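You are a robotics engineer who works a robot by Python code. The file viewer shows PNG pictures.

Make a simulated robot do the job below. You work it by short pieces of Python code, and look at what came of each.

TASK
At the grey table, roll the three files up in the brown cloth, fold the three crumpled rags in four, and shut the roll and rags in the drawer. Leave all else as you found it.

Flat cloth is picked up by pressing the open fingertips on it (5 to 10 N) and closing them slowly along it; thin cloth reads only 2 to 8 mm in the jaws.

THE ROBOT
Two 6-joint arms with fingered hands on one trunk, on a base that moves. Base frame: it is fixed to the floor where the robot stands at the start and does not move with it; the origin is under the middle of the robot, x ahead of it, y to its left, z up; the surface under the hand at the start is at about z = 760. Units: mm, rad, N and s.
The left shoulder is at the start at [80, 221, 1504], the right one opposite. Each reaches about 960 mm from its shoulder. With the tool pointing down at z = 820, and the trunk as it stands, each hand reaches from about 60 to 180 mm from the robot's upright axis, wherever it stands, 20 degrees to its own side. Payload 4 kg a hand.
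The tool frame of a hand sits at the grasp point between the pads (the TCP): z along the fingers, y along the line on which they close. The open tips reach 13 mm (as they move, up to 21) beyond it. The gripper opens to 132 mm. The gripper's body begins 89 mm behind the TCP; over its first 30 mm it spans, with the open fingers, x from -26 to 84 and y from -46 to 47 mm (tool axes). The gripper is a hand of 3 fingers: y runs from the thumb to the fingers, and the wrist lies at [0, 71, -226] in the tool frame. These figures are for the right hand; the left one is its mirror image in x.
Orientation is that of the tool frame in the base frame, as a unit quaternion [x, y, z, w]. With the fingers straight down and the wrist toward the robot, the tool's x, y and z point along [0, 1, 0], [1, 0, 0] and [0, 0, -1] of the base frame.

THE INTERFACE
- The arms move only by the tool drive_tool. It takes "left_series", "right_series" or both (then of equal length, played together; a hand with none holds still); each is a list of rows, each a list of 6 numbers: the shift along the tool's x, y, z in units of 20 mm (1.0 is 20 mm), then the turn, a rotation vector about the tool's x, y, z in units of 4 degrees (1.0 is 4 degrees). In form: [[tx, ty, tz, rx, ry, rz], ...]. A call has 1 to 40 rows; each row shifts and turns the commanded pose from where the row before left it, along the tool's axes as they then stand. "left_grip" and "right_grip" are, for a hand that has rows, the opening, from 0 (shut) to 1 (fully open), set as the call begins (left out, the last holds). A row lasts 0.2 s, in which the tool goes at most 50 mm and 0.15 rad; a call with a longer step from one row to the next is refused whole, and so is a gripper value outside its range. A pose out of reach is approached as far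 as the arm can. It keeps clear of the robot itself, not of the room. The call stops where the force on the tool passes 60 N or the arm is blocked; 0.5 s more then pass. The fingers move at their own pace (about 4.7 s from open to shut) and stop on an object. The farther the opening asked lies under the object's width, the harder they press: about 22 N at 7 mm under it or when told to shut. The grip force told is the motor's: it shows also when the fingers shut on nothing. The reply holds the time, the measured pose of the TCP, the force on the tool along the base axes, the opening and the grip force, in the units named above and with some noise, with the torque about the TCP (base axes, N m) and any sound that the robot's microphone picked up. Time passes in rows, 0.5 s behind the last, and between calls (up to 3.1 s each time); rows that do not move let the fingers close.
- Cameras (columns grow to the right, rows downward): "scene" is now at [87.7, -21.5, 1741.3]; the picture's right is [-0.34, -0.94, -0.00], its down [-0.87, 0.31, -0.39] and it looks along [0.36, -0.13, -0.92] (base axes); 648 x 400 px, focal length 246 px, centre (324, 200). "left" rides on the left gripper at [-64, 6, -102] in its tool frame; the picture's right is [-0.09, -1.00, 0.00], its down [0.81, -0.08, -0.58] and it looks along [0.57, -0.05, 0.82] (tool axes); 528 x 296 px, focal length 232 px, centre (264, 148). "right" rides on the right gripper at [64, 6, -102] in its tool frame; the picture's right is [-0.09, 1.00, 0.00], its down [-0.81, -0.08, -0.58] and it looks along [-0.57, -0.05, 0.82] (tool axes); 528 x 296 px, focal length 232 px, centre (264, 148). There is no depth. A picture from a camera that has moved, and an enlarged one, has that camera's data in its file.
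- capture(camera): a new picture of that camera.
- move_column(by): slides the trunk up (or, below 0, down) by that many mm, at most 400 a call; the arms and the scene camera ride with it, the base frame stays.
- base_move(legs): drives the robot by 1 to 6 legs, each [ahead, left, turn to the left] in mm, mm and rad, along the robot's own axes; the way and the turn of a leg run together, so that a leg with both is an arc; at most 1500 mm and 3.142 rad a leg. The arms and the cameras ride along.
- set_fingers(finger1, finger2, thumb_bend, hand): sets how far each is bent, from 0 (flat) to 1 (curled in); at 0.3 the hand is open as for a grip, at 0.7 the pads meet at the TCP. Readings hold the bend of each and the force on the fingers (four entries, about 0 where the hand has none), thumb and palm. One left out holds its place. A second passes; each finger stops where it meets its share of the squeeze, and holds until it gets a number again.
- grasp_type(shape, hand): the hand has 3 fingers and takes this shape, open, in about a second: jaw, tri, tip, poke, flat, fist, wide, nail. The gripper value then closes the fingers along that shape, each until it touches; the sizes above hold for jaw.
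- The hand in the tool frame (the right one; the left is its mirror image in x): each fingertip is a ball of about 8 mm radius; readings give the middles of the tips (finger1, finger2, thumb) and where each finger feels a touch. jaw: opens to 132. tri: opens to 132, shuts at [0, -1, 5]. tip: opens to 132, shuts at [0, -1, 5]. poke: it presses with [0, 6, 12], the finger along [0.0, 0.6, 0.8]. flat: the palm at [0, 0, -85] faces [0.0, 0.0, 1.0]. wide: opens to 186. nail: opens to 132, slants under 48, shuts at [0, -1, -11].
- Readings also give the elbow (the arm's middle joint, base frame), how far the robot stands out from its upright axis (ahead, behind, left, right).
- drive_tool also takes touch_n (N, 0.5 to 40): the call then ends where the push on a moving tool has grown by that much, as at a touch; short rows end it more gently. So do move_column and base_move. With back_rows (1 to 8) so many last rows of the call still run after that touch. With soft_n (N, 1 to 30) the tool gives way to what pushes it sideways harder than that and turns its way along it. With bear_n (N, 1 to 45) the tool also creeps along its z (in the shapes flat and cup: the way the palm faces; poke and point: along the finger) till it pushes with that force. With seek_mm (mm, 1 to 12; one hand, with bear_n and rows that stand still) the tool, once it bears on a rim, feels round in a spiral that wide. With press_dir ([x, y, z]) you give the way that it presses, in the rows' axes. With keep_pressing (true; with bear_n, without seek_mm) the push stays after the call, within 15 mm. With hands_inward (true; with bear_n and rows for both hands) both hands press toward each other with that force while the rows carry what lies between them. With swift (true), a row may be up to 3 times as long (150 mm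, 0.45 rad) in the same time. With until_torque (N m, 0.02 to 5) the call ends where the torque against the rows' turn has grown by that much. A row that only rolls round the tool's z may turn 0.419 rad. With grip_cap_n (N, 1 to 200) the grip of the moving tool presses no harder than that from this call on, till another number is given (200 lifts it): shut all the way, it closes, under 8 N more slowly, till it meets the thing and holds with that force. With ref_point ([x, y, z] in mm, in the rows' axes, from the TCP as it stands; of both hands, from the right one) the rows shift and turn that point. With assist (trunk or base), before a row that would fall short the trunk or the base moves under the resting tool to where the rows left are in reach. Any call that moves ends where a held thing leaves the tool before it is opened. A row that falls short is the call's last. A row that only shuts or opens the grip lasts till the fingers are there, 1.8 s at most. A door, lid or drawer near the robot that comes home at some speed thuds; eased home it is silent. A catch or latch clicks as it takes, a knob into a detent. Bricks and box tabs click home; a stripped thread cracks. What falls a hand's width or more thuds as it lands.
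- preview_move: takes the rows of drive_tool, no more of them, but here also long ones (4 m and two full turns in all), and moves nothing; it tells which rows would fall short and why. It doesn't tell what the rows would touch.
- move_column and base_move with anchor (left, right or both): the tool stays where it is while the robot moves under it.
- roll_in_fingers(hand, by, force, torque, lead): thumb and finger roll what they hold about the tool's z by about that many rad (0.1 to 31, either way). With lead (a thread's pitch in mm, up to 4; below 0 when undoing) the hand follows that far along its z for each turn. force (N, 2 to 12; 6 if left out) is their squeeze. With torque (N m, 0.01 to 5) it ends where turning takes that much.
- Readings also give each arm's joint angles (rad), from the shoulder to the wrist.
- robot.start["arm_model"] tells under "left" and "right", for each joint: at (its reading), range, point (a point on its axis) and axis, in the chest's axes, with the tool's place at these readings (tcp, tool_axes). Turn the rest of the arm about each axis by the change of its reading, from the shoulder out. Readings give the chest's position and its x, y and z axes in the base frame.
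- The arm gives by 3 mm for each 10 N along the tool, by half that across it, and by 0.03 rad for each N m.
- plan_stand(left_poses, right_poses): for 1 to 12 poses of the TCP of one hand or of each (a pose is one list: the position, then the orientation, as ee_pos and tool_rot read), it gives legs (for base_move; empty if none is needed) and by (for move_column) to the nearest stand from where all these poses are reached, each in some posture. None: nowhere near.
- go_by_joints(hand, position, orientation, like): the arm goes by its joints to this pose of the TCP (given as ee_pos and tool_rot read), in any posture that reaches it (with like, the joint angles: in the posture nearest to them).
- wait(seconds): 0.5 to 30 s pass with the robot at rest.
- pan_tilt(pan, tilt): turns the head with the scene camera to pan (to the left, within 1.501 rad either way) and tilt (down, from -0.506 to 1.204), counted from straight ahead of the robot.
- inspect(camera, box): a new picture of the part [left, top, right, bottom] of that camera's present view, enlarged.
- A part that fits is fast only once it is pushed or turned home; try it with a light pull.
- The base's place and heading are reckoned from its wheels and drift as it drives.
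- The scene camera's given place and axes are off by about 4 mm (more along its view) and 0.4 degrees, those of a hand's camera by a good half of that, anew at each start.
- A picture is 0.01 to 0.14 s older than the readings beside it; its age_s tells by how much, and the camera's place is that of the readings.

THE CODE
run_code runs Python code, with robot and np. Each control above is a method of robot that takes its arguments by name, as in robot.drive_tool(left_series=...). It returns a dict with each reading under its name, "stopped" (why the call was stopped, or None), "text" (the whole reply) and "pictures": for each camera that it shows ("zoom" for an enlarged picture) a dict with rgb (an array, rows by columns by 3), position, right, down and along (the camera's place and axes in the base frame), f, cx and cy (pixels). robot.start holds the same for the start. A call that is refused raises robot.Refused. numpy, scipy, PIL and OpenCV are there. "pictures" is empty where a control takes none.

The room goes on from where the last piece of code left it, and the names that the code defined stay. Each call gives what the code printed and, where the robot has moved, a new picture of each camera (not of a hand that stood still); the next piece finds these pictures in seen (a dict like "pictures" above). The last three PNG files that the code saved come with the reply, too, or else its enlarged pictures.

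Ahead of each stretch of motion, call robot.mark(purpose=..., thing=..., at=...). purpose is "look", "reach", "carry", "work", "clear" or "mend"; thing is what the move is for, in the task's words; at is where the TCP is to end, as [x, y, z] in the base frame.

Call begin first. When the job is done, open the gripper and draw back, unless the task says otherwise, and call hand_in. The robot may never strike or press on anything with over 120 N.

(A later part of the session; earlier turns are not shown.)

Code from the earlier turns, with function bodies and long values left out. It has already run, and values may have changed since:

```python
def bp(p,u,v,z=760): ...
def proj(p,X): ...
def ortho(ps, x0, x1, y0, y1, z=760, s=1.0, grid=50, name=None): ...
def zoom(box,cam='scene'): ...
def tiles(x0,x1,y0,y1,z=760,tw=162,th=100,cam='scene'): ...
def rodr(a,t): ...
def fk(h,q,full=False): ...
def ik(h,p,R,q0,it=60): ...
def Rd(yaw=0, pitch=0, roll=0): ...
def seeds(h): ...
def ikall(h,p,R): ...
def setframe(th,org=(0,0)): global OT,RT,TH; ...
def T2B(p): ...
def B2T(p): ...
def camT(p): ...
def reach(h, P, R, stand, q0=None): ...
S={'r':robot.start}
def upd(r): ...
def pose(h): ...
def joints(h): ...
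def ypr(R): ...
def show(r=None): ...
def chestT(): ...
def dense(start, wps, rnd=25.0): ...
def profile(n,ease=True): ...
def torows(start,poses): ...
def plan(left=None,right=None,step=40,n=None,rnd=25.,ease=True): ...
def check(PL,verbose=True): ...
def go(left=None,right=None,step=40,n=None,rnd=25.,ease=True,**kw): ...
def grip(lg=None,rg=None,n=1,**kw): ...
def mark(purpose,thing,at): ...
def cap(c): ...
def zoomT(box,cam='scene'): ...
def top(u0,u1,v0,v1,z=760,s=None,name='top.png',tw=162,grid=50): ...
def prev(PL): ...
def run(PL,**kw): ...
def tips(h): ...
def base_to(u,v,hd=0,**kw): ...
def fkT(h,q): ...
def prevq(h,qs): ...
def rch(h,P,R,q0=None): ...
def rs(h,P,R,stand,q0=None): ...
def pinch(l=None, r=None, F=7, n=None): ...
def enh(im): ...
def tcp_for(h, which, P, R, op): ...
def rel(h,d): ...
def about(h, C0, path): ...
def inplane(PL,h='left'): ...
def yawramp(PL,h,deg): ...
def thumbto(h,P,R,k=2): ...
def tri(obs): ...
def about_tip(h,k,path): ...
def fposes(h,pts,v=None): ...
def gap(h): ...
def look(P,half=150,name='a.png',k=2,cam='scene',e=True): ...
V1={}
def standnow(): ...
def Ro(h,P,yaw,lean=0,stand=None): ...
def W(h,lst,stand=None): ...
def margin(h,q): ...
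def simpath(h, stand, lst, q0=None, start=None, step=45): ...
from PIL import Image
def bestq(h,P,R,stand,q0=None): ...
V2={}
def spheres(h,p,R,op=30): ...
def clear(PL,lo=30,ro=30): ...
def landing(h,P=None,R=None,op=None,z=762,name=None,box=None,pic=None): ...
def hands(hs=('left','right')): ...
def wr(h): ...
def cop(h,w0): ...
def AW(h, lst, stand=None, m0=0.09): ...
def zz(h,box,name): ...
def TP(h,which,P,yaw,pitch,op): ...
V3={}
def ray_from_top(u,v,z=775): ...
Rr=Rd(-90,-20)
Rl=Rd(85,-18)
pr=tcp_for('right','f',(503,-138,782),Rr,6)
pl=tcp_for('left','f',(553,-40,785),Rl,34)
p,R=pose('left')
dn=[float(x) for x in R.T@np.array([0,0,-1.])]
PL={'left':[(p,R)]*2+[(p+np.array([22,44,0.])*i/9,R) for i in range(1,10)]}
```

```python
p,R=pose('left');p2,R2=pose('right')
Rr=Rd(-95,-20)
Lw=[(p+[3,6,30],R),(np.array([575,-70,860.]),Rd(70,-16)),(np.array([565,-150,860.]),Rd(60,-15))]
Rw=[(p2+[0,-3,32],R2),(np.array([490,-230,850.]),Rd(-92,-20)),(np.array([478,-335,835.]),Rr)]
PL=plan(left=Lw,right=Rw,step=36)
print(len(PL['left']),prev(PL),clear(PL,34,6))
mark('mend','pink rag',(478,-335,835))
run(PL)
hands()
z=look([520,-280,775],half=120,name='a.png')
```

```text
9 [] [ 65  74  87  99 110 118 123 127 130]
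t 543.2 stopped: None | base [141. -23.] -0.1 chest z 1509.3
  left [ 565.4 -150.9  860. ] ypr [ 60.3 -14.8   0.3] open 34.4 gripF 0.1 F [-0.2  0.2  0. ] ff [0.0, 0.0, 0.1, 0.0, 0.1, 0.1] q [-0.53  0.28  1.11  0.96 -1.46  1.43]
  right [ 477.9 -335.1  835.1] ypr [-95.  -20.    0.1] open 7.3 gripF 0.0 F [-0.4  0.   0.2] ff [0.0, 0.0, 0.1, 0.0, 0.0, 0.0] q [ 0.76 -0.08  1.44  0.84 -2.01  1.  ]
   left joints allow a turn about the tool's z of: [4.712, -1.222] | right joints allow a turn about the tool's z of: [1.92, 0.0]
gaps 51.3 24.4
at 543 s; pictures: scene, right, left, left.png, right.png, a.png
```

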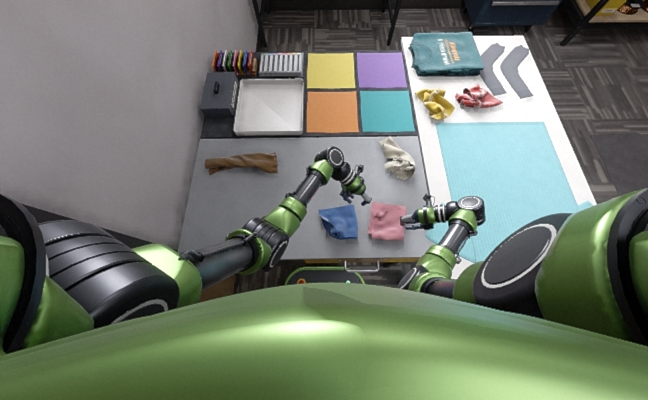

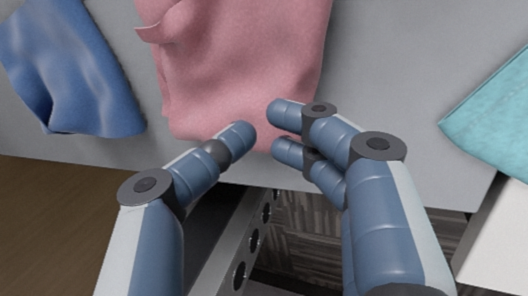

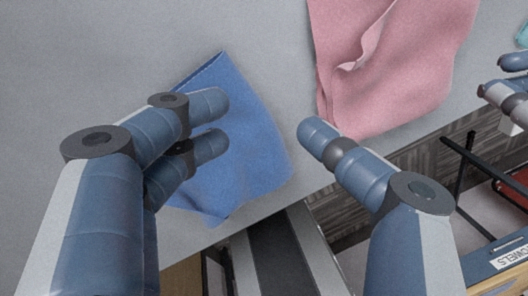

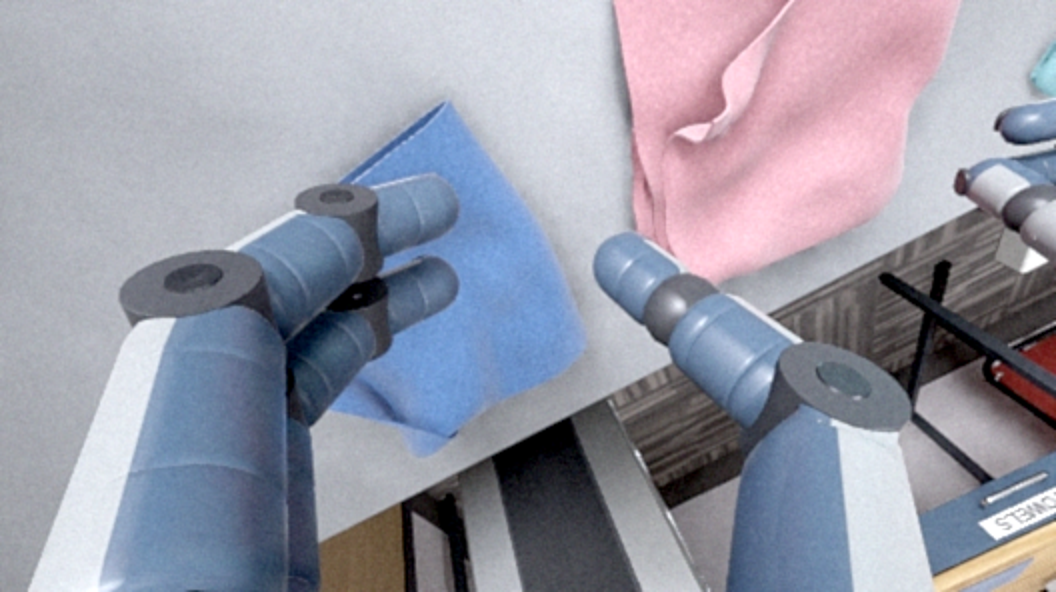

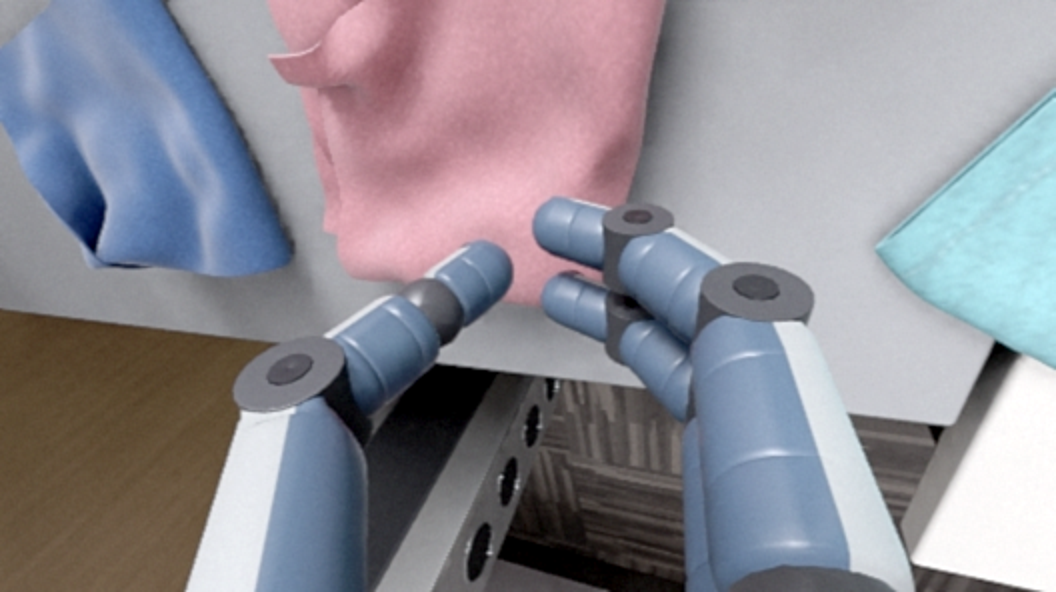

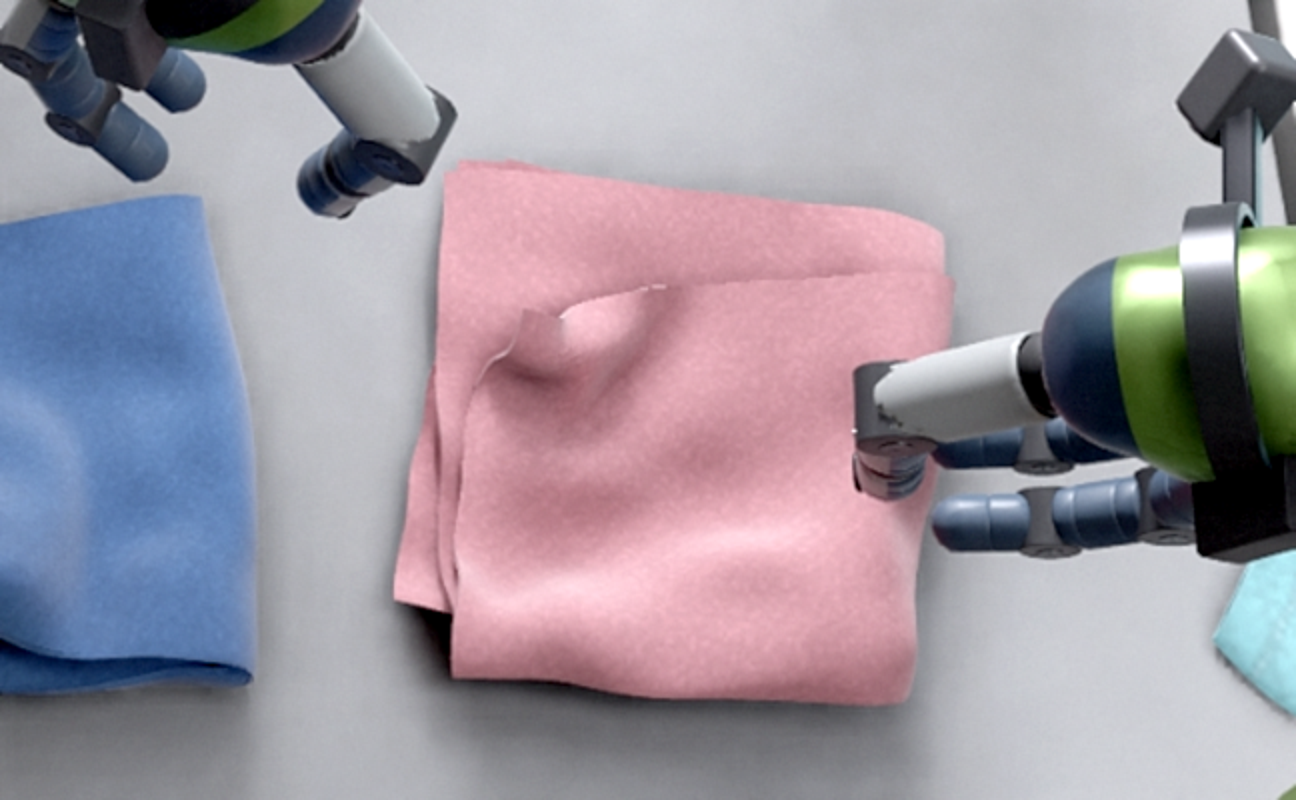

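```python
top(400,640,-400,30,z=772,name='top.png',tw=81)
Rp=S['right_pic'];Lp=S['left_pic']
print('tip',tri([(z,524/2,310/2),(Rp,268/2,55/2),(Lp,674/2,134/2)]))
print('bend',tri([(z,561/2,317/2),(Rp,321/2,43/2)]))
print('corners',np.round(bp(z,446/2,172/2,765)),np.round(bp(z,460/2,160/2,763)),np.round(bp(z,650/2,287/2,775)),np.round(bp(z,950/2,275/2,780)),np.round(bp(z,940/2,230/2,775)))
```

```text
tip (array([ 538.6, -233. ,  792.3]), [8.0, 4.0, 7.1])
bend (array([ 538.4, -252.2,  788.8]), [3.8, 3.8])
corners [ 596. -226.  765.] [ 600. -231.  763.] [ 556. -281.  775.] [ 558. -368.  780.] [ 573. -368.  775.]
at 543 s; pictures: top.png
```

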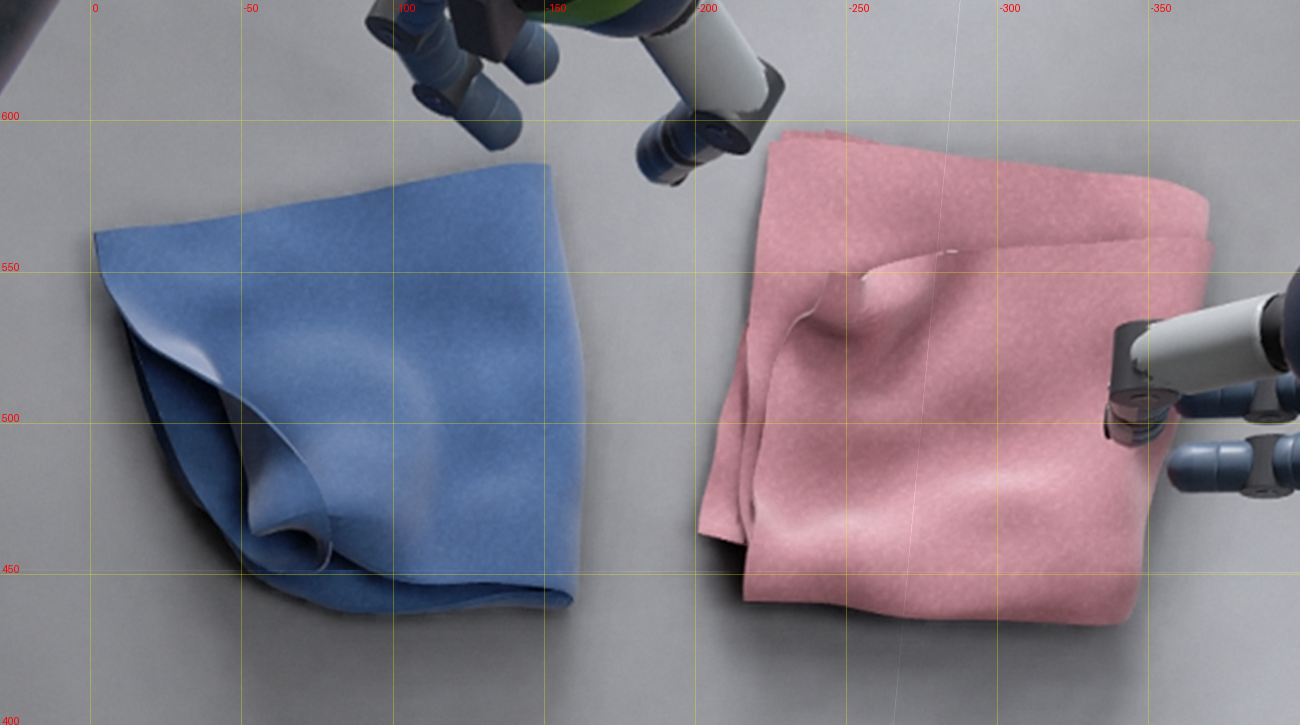

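```python
Rr=Rd(-105,-22)
pr=tcp_for('right','f',(464,-332,795),Rr,6)
for yw in (40,50,60):
    Rl=Rd(yw,0)
    PL=plan(left=[(np.array([545,-225,845.]),Rd(yw+5,-4)),(np.array([535,-245,822.]),Rl)],right=[(pr,Rr)],step=30)
    q,ok=reach('left',(535,-245,783),Rl,standnow(),joints('left'));q2,ok2=reach('left',(575,-258,783),Rl,standnow(),joints('left'))
    print(yw,prev(PL),clear(PL,32,6),ok,np.round(q,2),ok2,np.round(q2,2),clear({'left':[(np.array([535,-245,783.]),Rl)],'right':[(pr+[0,0,-22],Rr)]},32,6))
```

```text
40 [] [121 103  82  62  41  25  16] False [-0.82  0.61  0.43  0.74 -1.2   1.2 ] False [-0.79  0.65  0.43  0.7  -1.24  1.21] [16]
50 [] [118  94  66  41  24  16] False [-0.83  0.61  0.42  0.8  -1.08  1.29] False [-0.79  0.64  0.43  0.74 -1.12  1.32] [16]
60 [] [118  94  66  42  26  18] True [-0.83  0.64  0.33  0.86 -0.94  1.36] False [-0.79  0.63  0.43  0.77 -1.    1.44] [18]
at 543 s; pictures: scene
```

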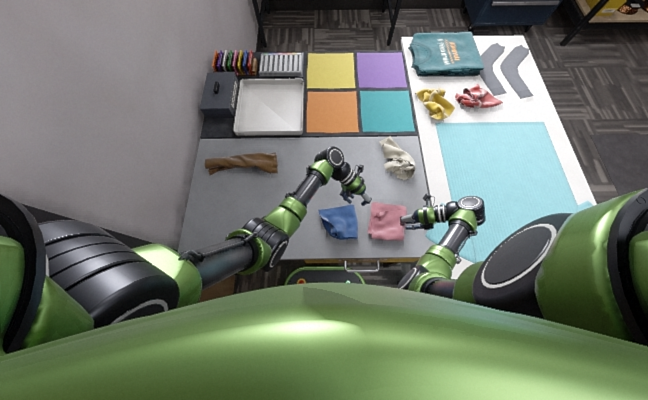

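```python
st0=standnow();print(st0)
for U,V in ((141,-120),(170,-120),(190,-130)):
    st=(U,V)+tuple(st0[2:])
    for h,P,R in (('left',(535,-245,783),Rd(40)),('left',(580,-255,783),Rd(40)),('left',pose('left')[0],pose('left')[1]),('right',pr+[0,0,-22],Rr),('right',*pose('right'))):
        q,ok=reach(h,P,R,st,joints(h));print(U,V,h,ok,np.round(q,2),round(float(margin(h,q)),2))
```

```text
(np.float64(141.40564644138888), np.float64(-24.75218311033125), np.float64(1509.2999999999997))
141 -120 left True [-0.69  0.38  0.79  0.7  -1.38  1.17] 0.5
141 -120 left True [-0.65  0.66  0.3   0.72 -1.24  1.  ] 0.02
141 -120 left True [-0.34  0.17  1.26  0.94 -1.64  1.36] 0.37
141 -120 right True [ 0.56 -0.25  1.4   1.01 -1.62  1.07] 0.13
141 -120 right True [ 0.52 -0.22  1.57  0.95 -1.81  1.15] 0.16
170 -120 left True [-0.73  0.3   0.92  0.7  -1.39  1.23] 0.61
170 -120 left True [-0.68  0.47  0.65  0.7  -1.34  1.13] 0.36
170 -120 left True [-0.36  0.09  1.36  0.94 -1.63  1.39] 0.38
170 -120 right True [ 0.63 -0.3   1.45  0.98 -1.66  1.02] 0.08
170 -120 right True [ 0.57 -0.28  1.62  0.92 -1.85  1.11] 0.1
190 -130 left True [-0.74  0.22  1.03  0.7  -1.41  1.26] 0.6
190 -130 left True [-0.69  0.37  0.81  0.7  -1.39  1.18] 0.53
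190 -130 left True [-0.36  0.02  1.43  0.94 -1.64  1.39] 0.37
190 -130 right True [ 0.65 -0.36  1.48  0.97 -1.67  1.  ] 0.02
190 -130 right True [ 0.58 -0.34  1.66  0.92 -1.85  1.09] 0.04
at 543 s; pictures: none, as the robot has not moved
```

```python
mark('mend','pink rag',(535,-245,822))
base_to(160,-122,anchor='both')
Rl=Rd(42,0)
PL=plan(left=[(np.array([545,-225,845.]),Rd(47,-4)),(np.array([534,-244,822.]),Rl)],right=[(pr,Rr)],step=30)
print(prev(PL),clear(PL,32,6))
run(PL,lg=32)
landing('left',z=772,name='left.png')
zz('left',[170,40,400,190],'l2.png')
z=look([535,-250,785],half=70,name='a.png')
```

```text
t 546.0 stopped: None | base [ 159. -119.] -0.2 chest z 1509.2
  left [ 565.3 -148.3  860.2] ypr [ 60.2 -14.9   0.3] open 34.4 gripF 0.0 F [ 0.  -0.6  0.2] ff [0.0, 0.0, 0.0, 0.0, 0.1, 0.0] q [-0.35  0.1   1.35  0.94 -1.64  1.37]
  right [ 478.  -332.2  835.2] ypr [-95.1 -19.8  -0. ] open 7.3 gripF 0.1 F [-0.  -0.5 -0.6] ff [0.0, 0.2, 0.0, 0.0, 0.0, 0.0] q [ 0.54 -0.27  1.61  0.94 -1.83  1.13]
[] [120 102  80  59  39  24  16]
t 548.0 stopped: None | base [ 159. -119.] -0.2 chest z 1509.3
  left [ 534.4 -244.3  821.8] ypr [42.   0.1  0.1] open 31.3 gripF 0.2 F [-0.5 -0.2 -0.8] ff [0.0, 0.1, 0.0, 0.1, 0.0, 0.0] q [-0.71  0.25  1.12  0.69 -1.49  1.34]
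  right [ 466.5 -324.2  803.8] ypr [-104.9  -22.1    0.2] open 7.3 gripF 0.1 F [-0.2  0.2 -0.1] ff [0.0, 0.0, 0.0, 0.0, 0.0, 0.0] q [ 0.6  -0.32  1.53  1.   -1.68  1.09]
   left joints allow a turn about the tool's z of: [4.538, -1.396] | right joints allow a turn about the tool's z of: [0.524, -0.873]
at 548 s; pictures: scene, right, left, left.png, l2.png, a.png
```

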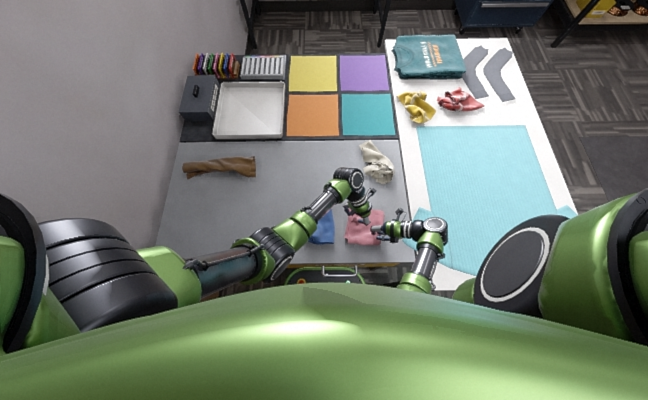

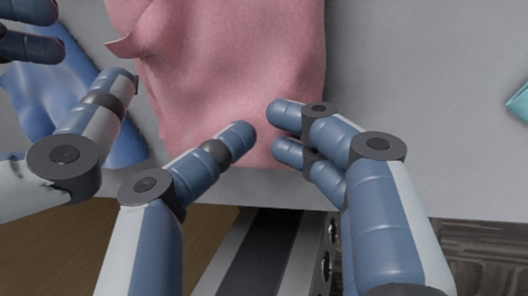

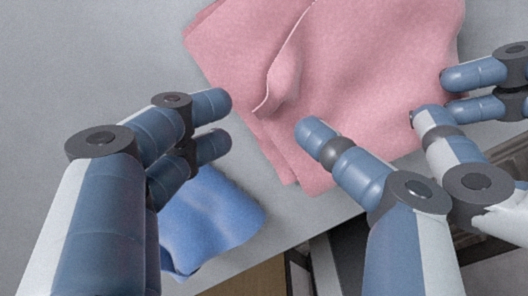

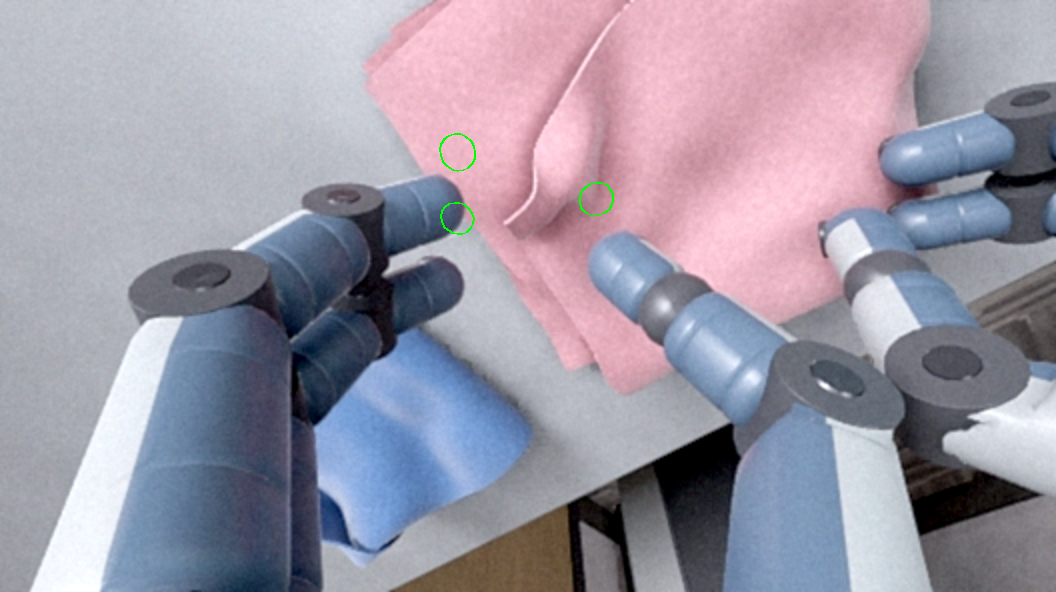

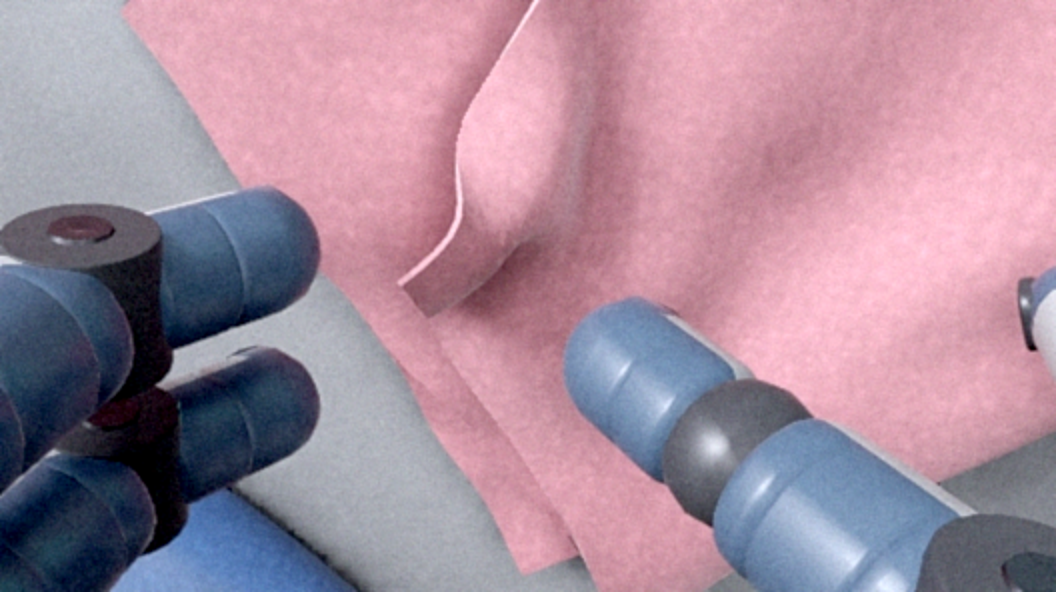

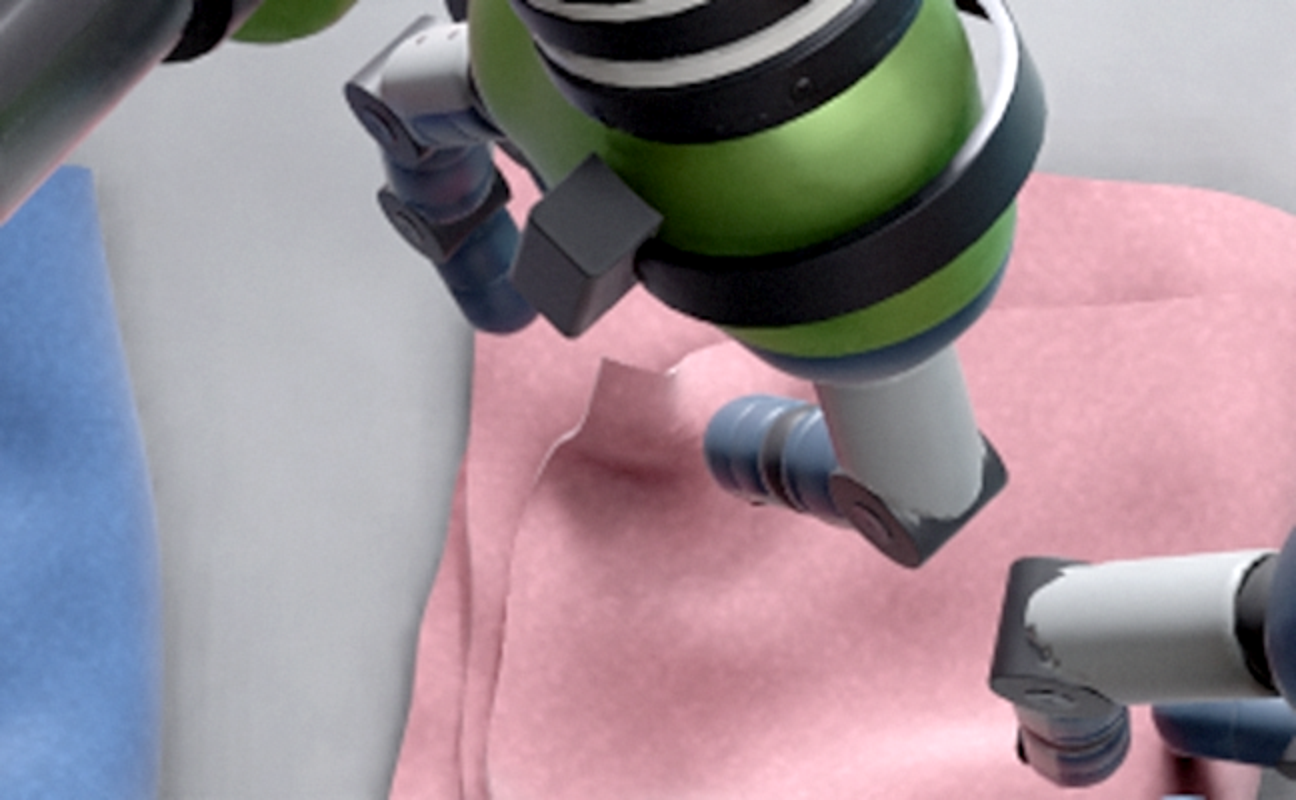

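```python
p2,R2=pose('right');Rl=Rd(42)
mark('mend','pink rag',(532,-246,782))
go(left=[(np.array([531,-246,782.]),Rl)],right=[(p2+[0,0,-15],R2)],n=4)
p2,R2=pose('right')
go(right=[(p2+[0,0,-13],R2)],n=6,ease=False,touch_n=4)
grip(lg=0,n=7)
hands(('left',))
z=look([535,-260,785],half=90,name='a.png')
```

```text
t 549.3 stopped: None | base [ 159. -119.] -0.2 chest z 1509.3
  left [ 530.6 -246.3  782.6] ypr [41.9  0.1 -0.1] open 31.3 gripF 0.1 F [-0.8 -0.9 -0.7] ff [0.0, 0.1, 0.0, 0.0, 0.0, 0.0] q [-0.72  0.3   0.93  0.7  -1.38  1.25]
  right [ 465.8 -323.7  788.5] ypr [-104.9  -22.1    0.2] open 7.3 gripF 0.1 F [-0.   0.1 -0.2] ff [0.1, 0.0, 0.0, 0.1, 0.0, 0.1] q [ 0.6  -0.3   1.47  0.99 -1.66  1.05]
   left joints allow a turn about the tool's z of: [1.396, -1.396] | right joints allow a turn about the tool's z of: [0.524, -4.363]
t 551.2 stopped: stopped in row 6 (right hand): the force on the tool changed by as much as was asked; the commanded pose now lies on the row's line, as far along as the tool got | base [ 159. -119.] -0.2 chest z 1509.2
  left [ 530.9 -246.2  782.6] ypr [41.9  0.1 -0.1] open 31.3 gripF 0.0 F [-0.5 -0.6 -0.5] ff [0.0, 0.1, 0.0, 0.0, 0.0, 0.0] q [-0.72  0.3   0.93  0.7  -1.38  1.25]
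  right [ 466.4 -324.1  780.3] ypr [-104.8  -22.     0.2] open 5.5 gripF 0.0 F [-0.2  0.3  3. ] ff [0.0, 0.1, 0.0, 0.0, 0.1, 0.0] q [ 0.6  -0.29  1.44  0.99 -1.65  1.03]
   right joints allow a turn about the tool's z of: [0.698, -4.363] | stopped in row 6 (right hand): the force on the tool changed by as much as was asked; the commanded pose now lies on the row's line, as far along as the tool got
t 553.4 stopped: None | base [ 159. -119.] -0.2 chest z 1509.3
  left [ 530.5 -246.2  782.6] ypr [41.9  0.1 -0.1] open 0.0 gripF 21.8 F [-0.7 -1.  -1. ] ff [0.0, 0.1, 0.0, 0.0, 0.0, 0.0] q [-0.72  0.3   0.93  0.7  -1.38  1.25]
  right [ 466.1 -324.   780.7] ypr [-104.9  -22.     0.3] open 6.1 gripF 0.1 F [0.6 1.3 3.2] ff [0.1, 0.0, 0.1, 0.0, 0.1, 0.0] q [ 0.6  -0.29  1.44  0.99 -1.65  1.03]
   left joints allow a turn about the tool's z of: [1.222, -1.396]
gaps 10.0 24.3
at 554 s; pictures: scene, right, left, left.png, a.png
```

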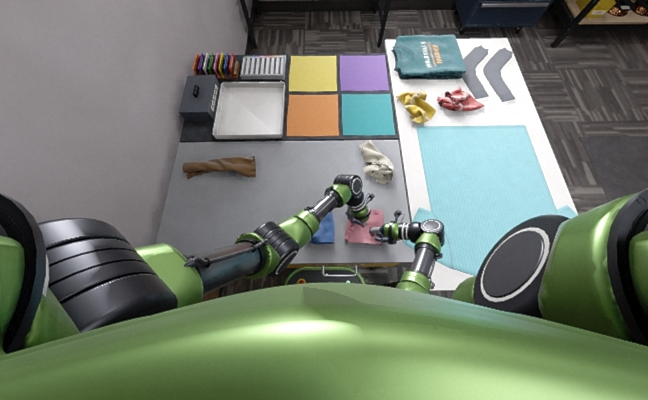

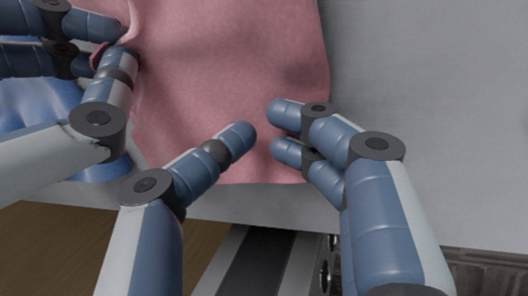

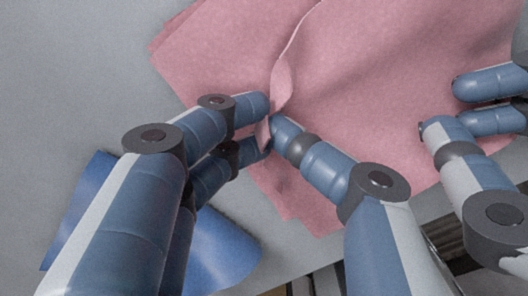

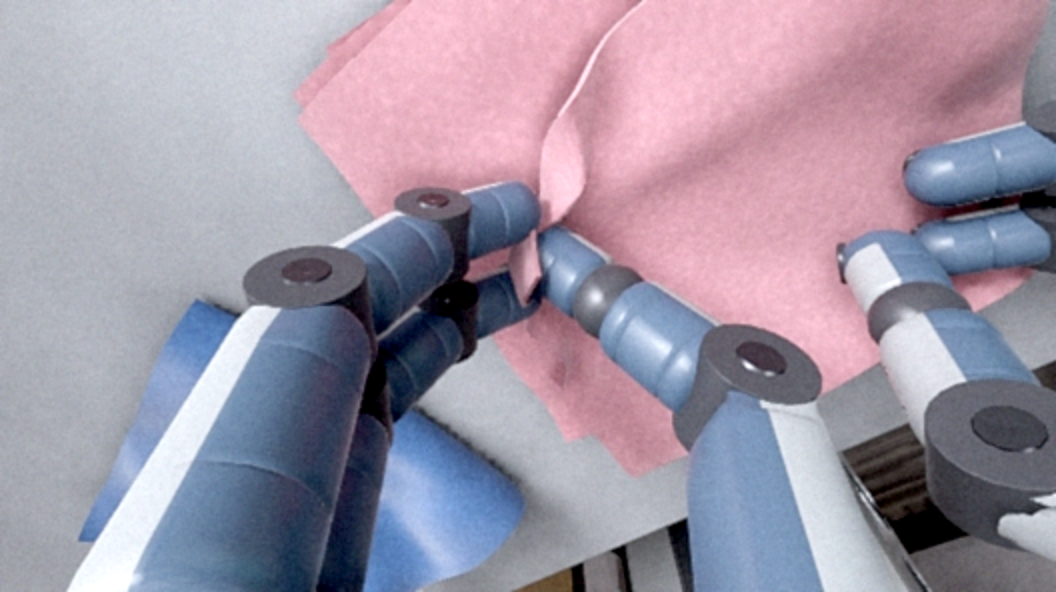

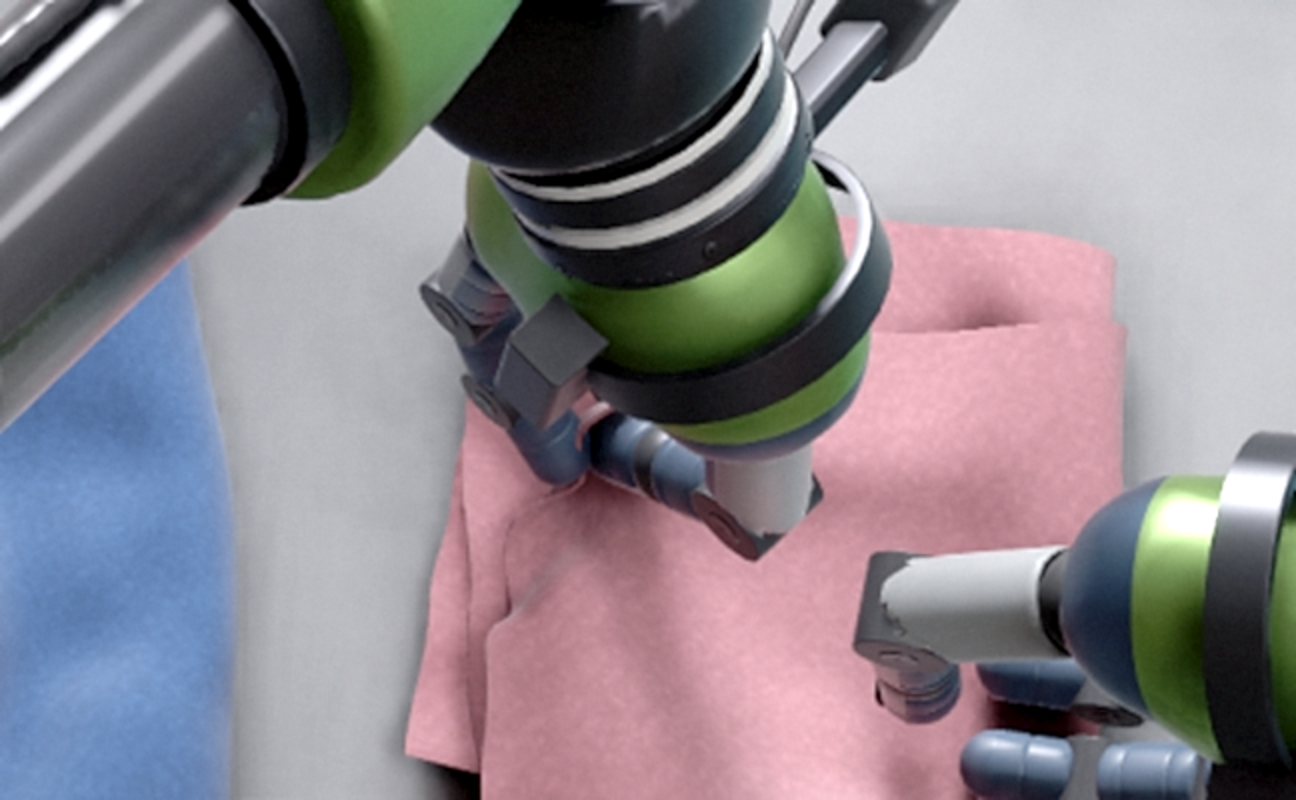

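```python
Rl=Rd(34)
pl=np.array([560,-256,783.])
mark('mend','pink rag',pl)
go(left=[(np.array([546,-250,787.]),Rd(38)),(pl,Rl)],n=5)
hands(('left',))
z=look([535,-280,785],half=110,name='a.png')
```

```text
t 555.0 stopped: None | base [ 159. -119.] -0.2 chest z 1509.3
  left [ 558.7 -256.1  783.1] ypr [34.  -0.1  0.1] open 0.0 gripF 22.2 F [-2.8 -1.9 -0.6] ff [0.0, 0.0, 0.0, 0.0, 0.0, 0.0] q [-0.7   0.45  0.68  0.68 -1.4   1.08]
  right [ 466.6 -324.3  780.4] ypr [-104.9  -22.1    0.2] open 5.9 gripF 0.0 F [1.5 1.4 2.3] ff [0.0, 0.0, 0.0, 0.0, 0.0, 0.0] q [ 0.6  -0.29  1.44  0.99 -1.65  1.03]
   left joints allow a turn about the tool's z of: [0.349, -1.571]
gaps 10.0 24.3
at 555 s; pictures: scene, left, left.png, a.png
```

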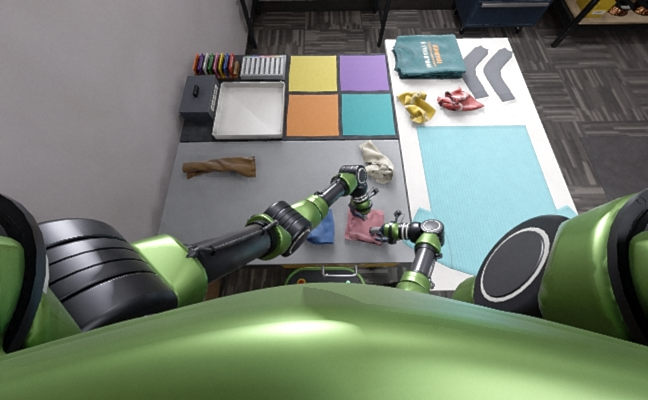

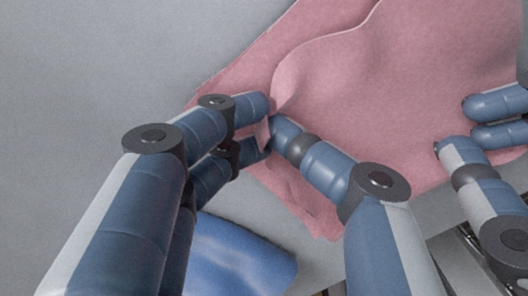

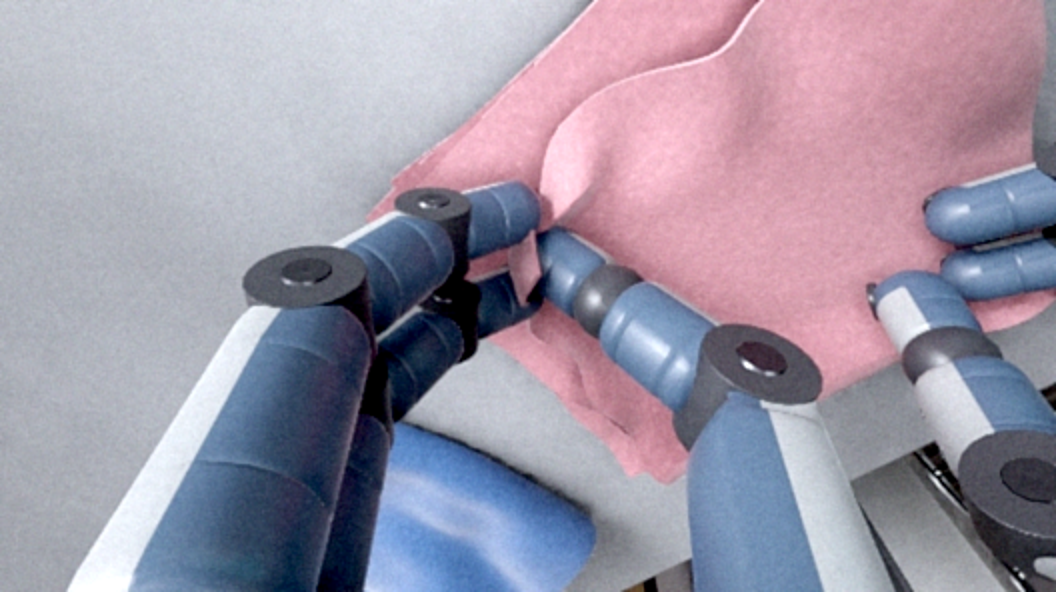

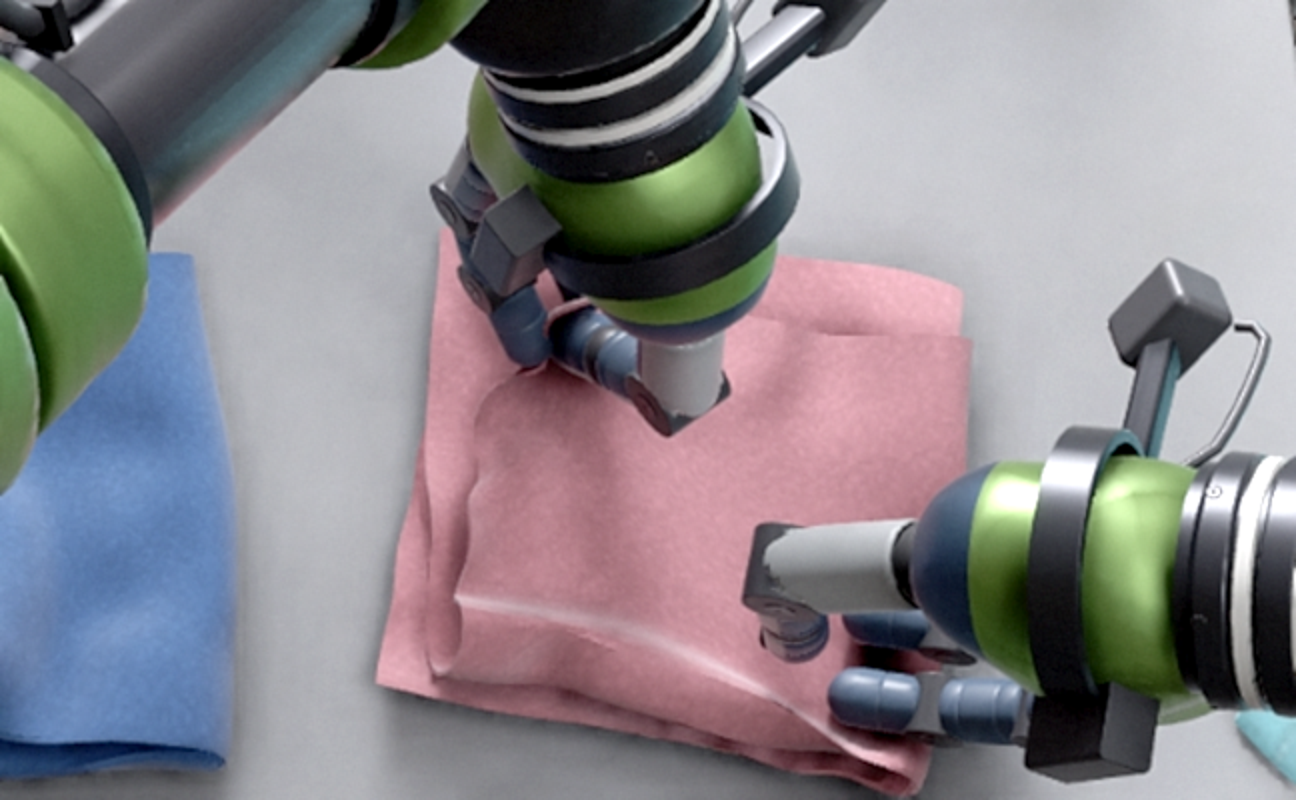

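```python
p,R=pose('left');d=np.array([np.cos(np.radians(36)),np.sin(np.radians(36)),0]);Rl=Rd(36,8)
rows=[]
for i in range(1,7): rows.append((p+d*2.8*i+[0,0,-0.5*i],Rd(34+i/3,8*i/6)))
p1=rows[-1][0]
for s,dz in ((7,0),(15,0),(23,1),(30,6),(34,18),(36,36)): rows.append((p1+d*s+[0,0,dz],Rl))
p2,R2=pose('right')
rr=[(p2,R2)]*9+[(p2+[0,0,dz],R2) for dz in (5,18,38)]
PL={'left':rows,'right':rr};print(prev(PL),clear(PL,34,6))
mark('clear','pink rag',rows[-1][0])
run(PL,lg=34)
hands()
z=look([535,-280,785],half=110,name='a.png')
```

```text
[] [28 30 32 34 36 37 44 52 60 67 71 73]
t 558.0 stopped: None | base [ 159. -119.] -0.2 chest z 1509.2
  left [ 602.7 -225.5  816. ] ypr [35.9  8.2 -0.3] open 34.9 gripF 0.0 F [-0.6 -1.  -1.5] ff [0.0, 0.0, 0.0, 0.0, 0.1, 0.0] q [-0.66  0.38  0.93  0.53 -1.49  1.19]
  right [ 466.5 -324.1  817.2] ypr [-104.9  -22.     0. ] open 6.3 gripF 0.0 F [ 0.1 -0.4 -0.5] ff [0.0, 0.1, 0.1, 0.0, 0.0, 0.0] q [ 0.6  -0.33  1.59  1.   -1.7   1.13]
   left joints allow a turn about the tool's z of: [1.222, -1.571] | right joints allow a turn about the tool's z of: [0.349, -0.698]
gaps 51.0 24.3
at 558 s; pictures: scene, right, left, left.png, right.png, a.png
```

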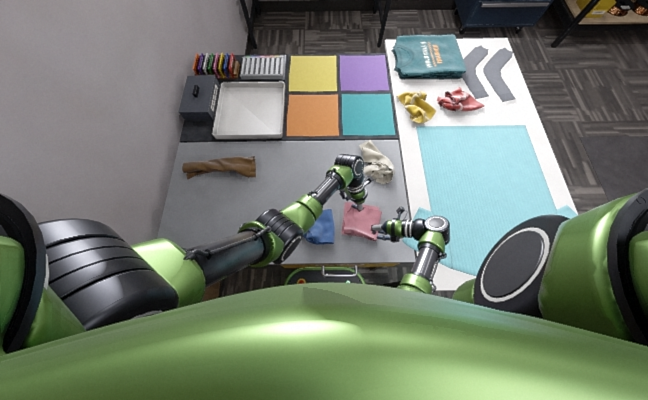

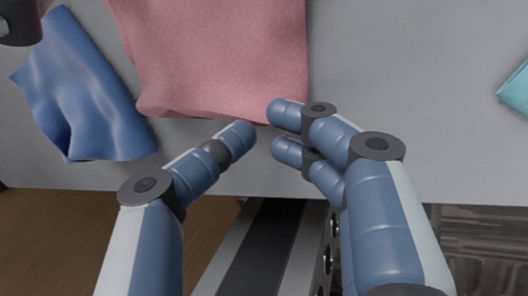

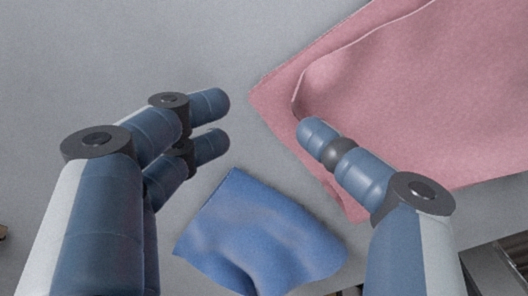

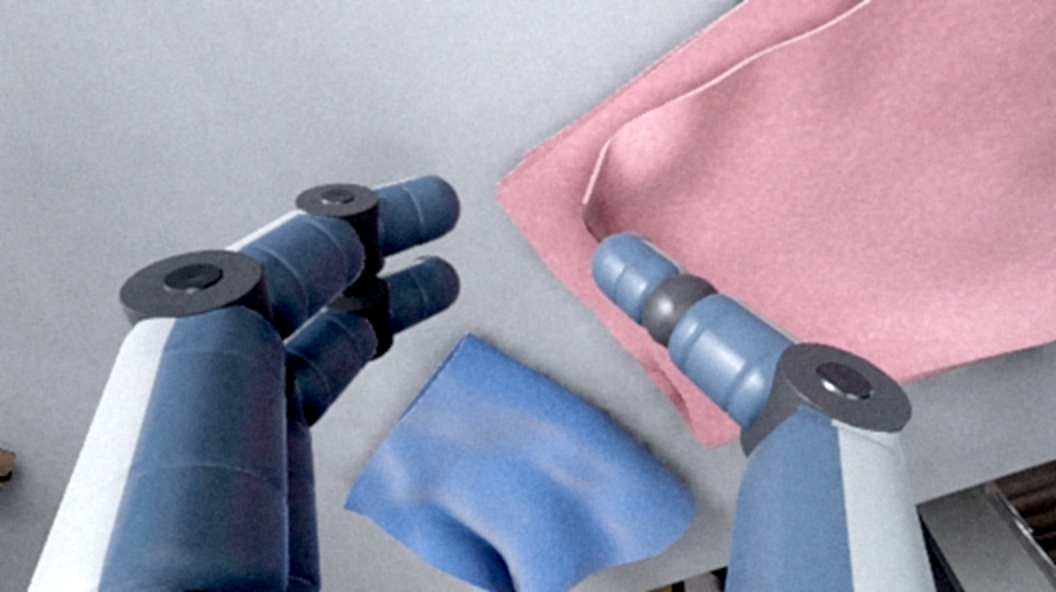

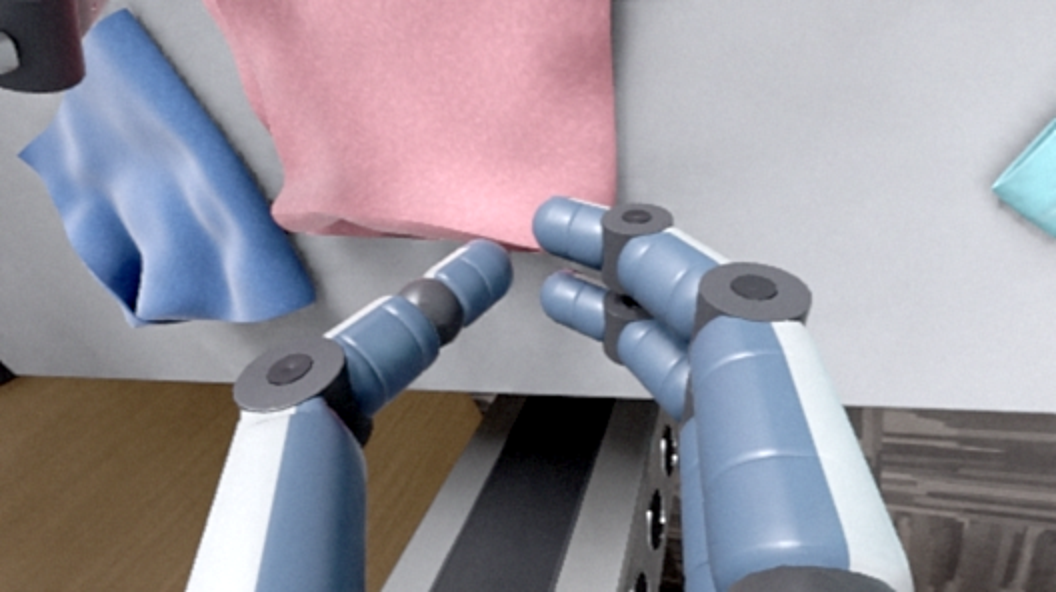

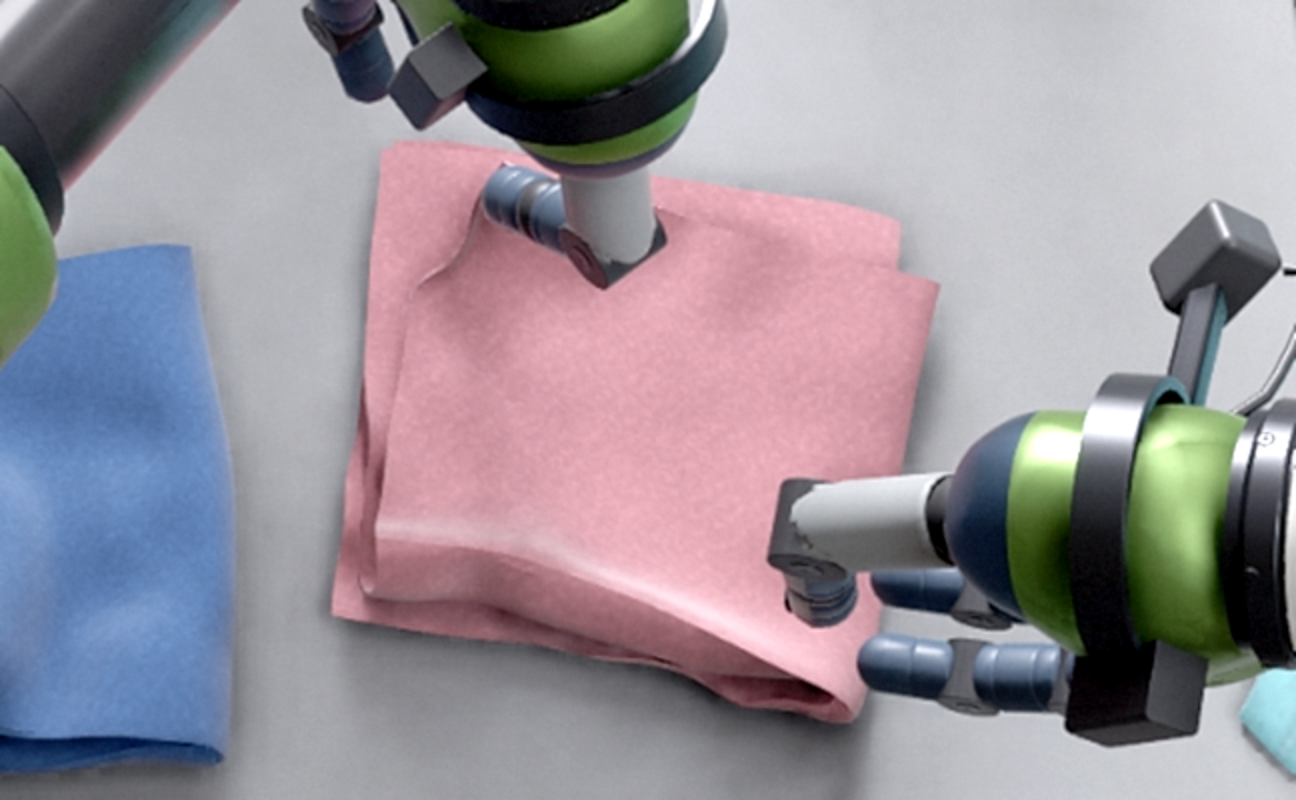

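```python
zb=look([800,-360,780],half=110,name='a.png')
for i,V in enumerate((V1,V2,V3)):
    b=V['beige'];print(type(b), np.round(b['position']) if isinstance(b,dict) else len(b))
Image.fromarray(enh(V3['beige']['rgb'])).resize((1296,800),Image.BICUBIC).save('b.png')
Image.fromarray(enh(V1['beige']['rgb'])).resize((1296,800),Image.BICUBIC).save('c.png')
print(np.round(zb['position']))
```

```text
<class 'dict'> [ 376.  170. 1697.]
<class 'dict'> [ 225. -178. 1791.]
<class 'dict'> [ 225. -178. 1732.]
[ 249. -121. 1745.]
at 558 s; pictures: a.png, b.png, c.png
```

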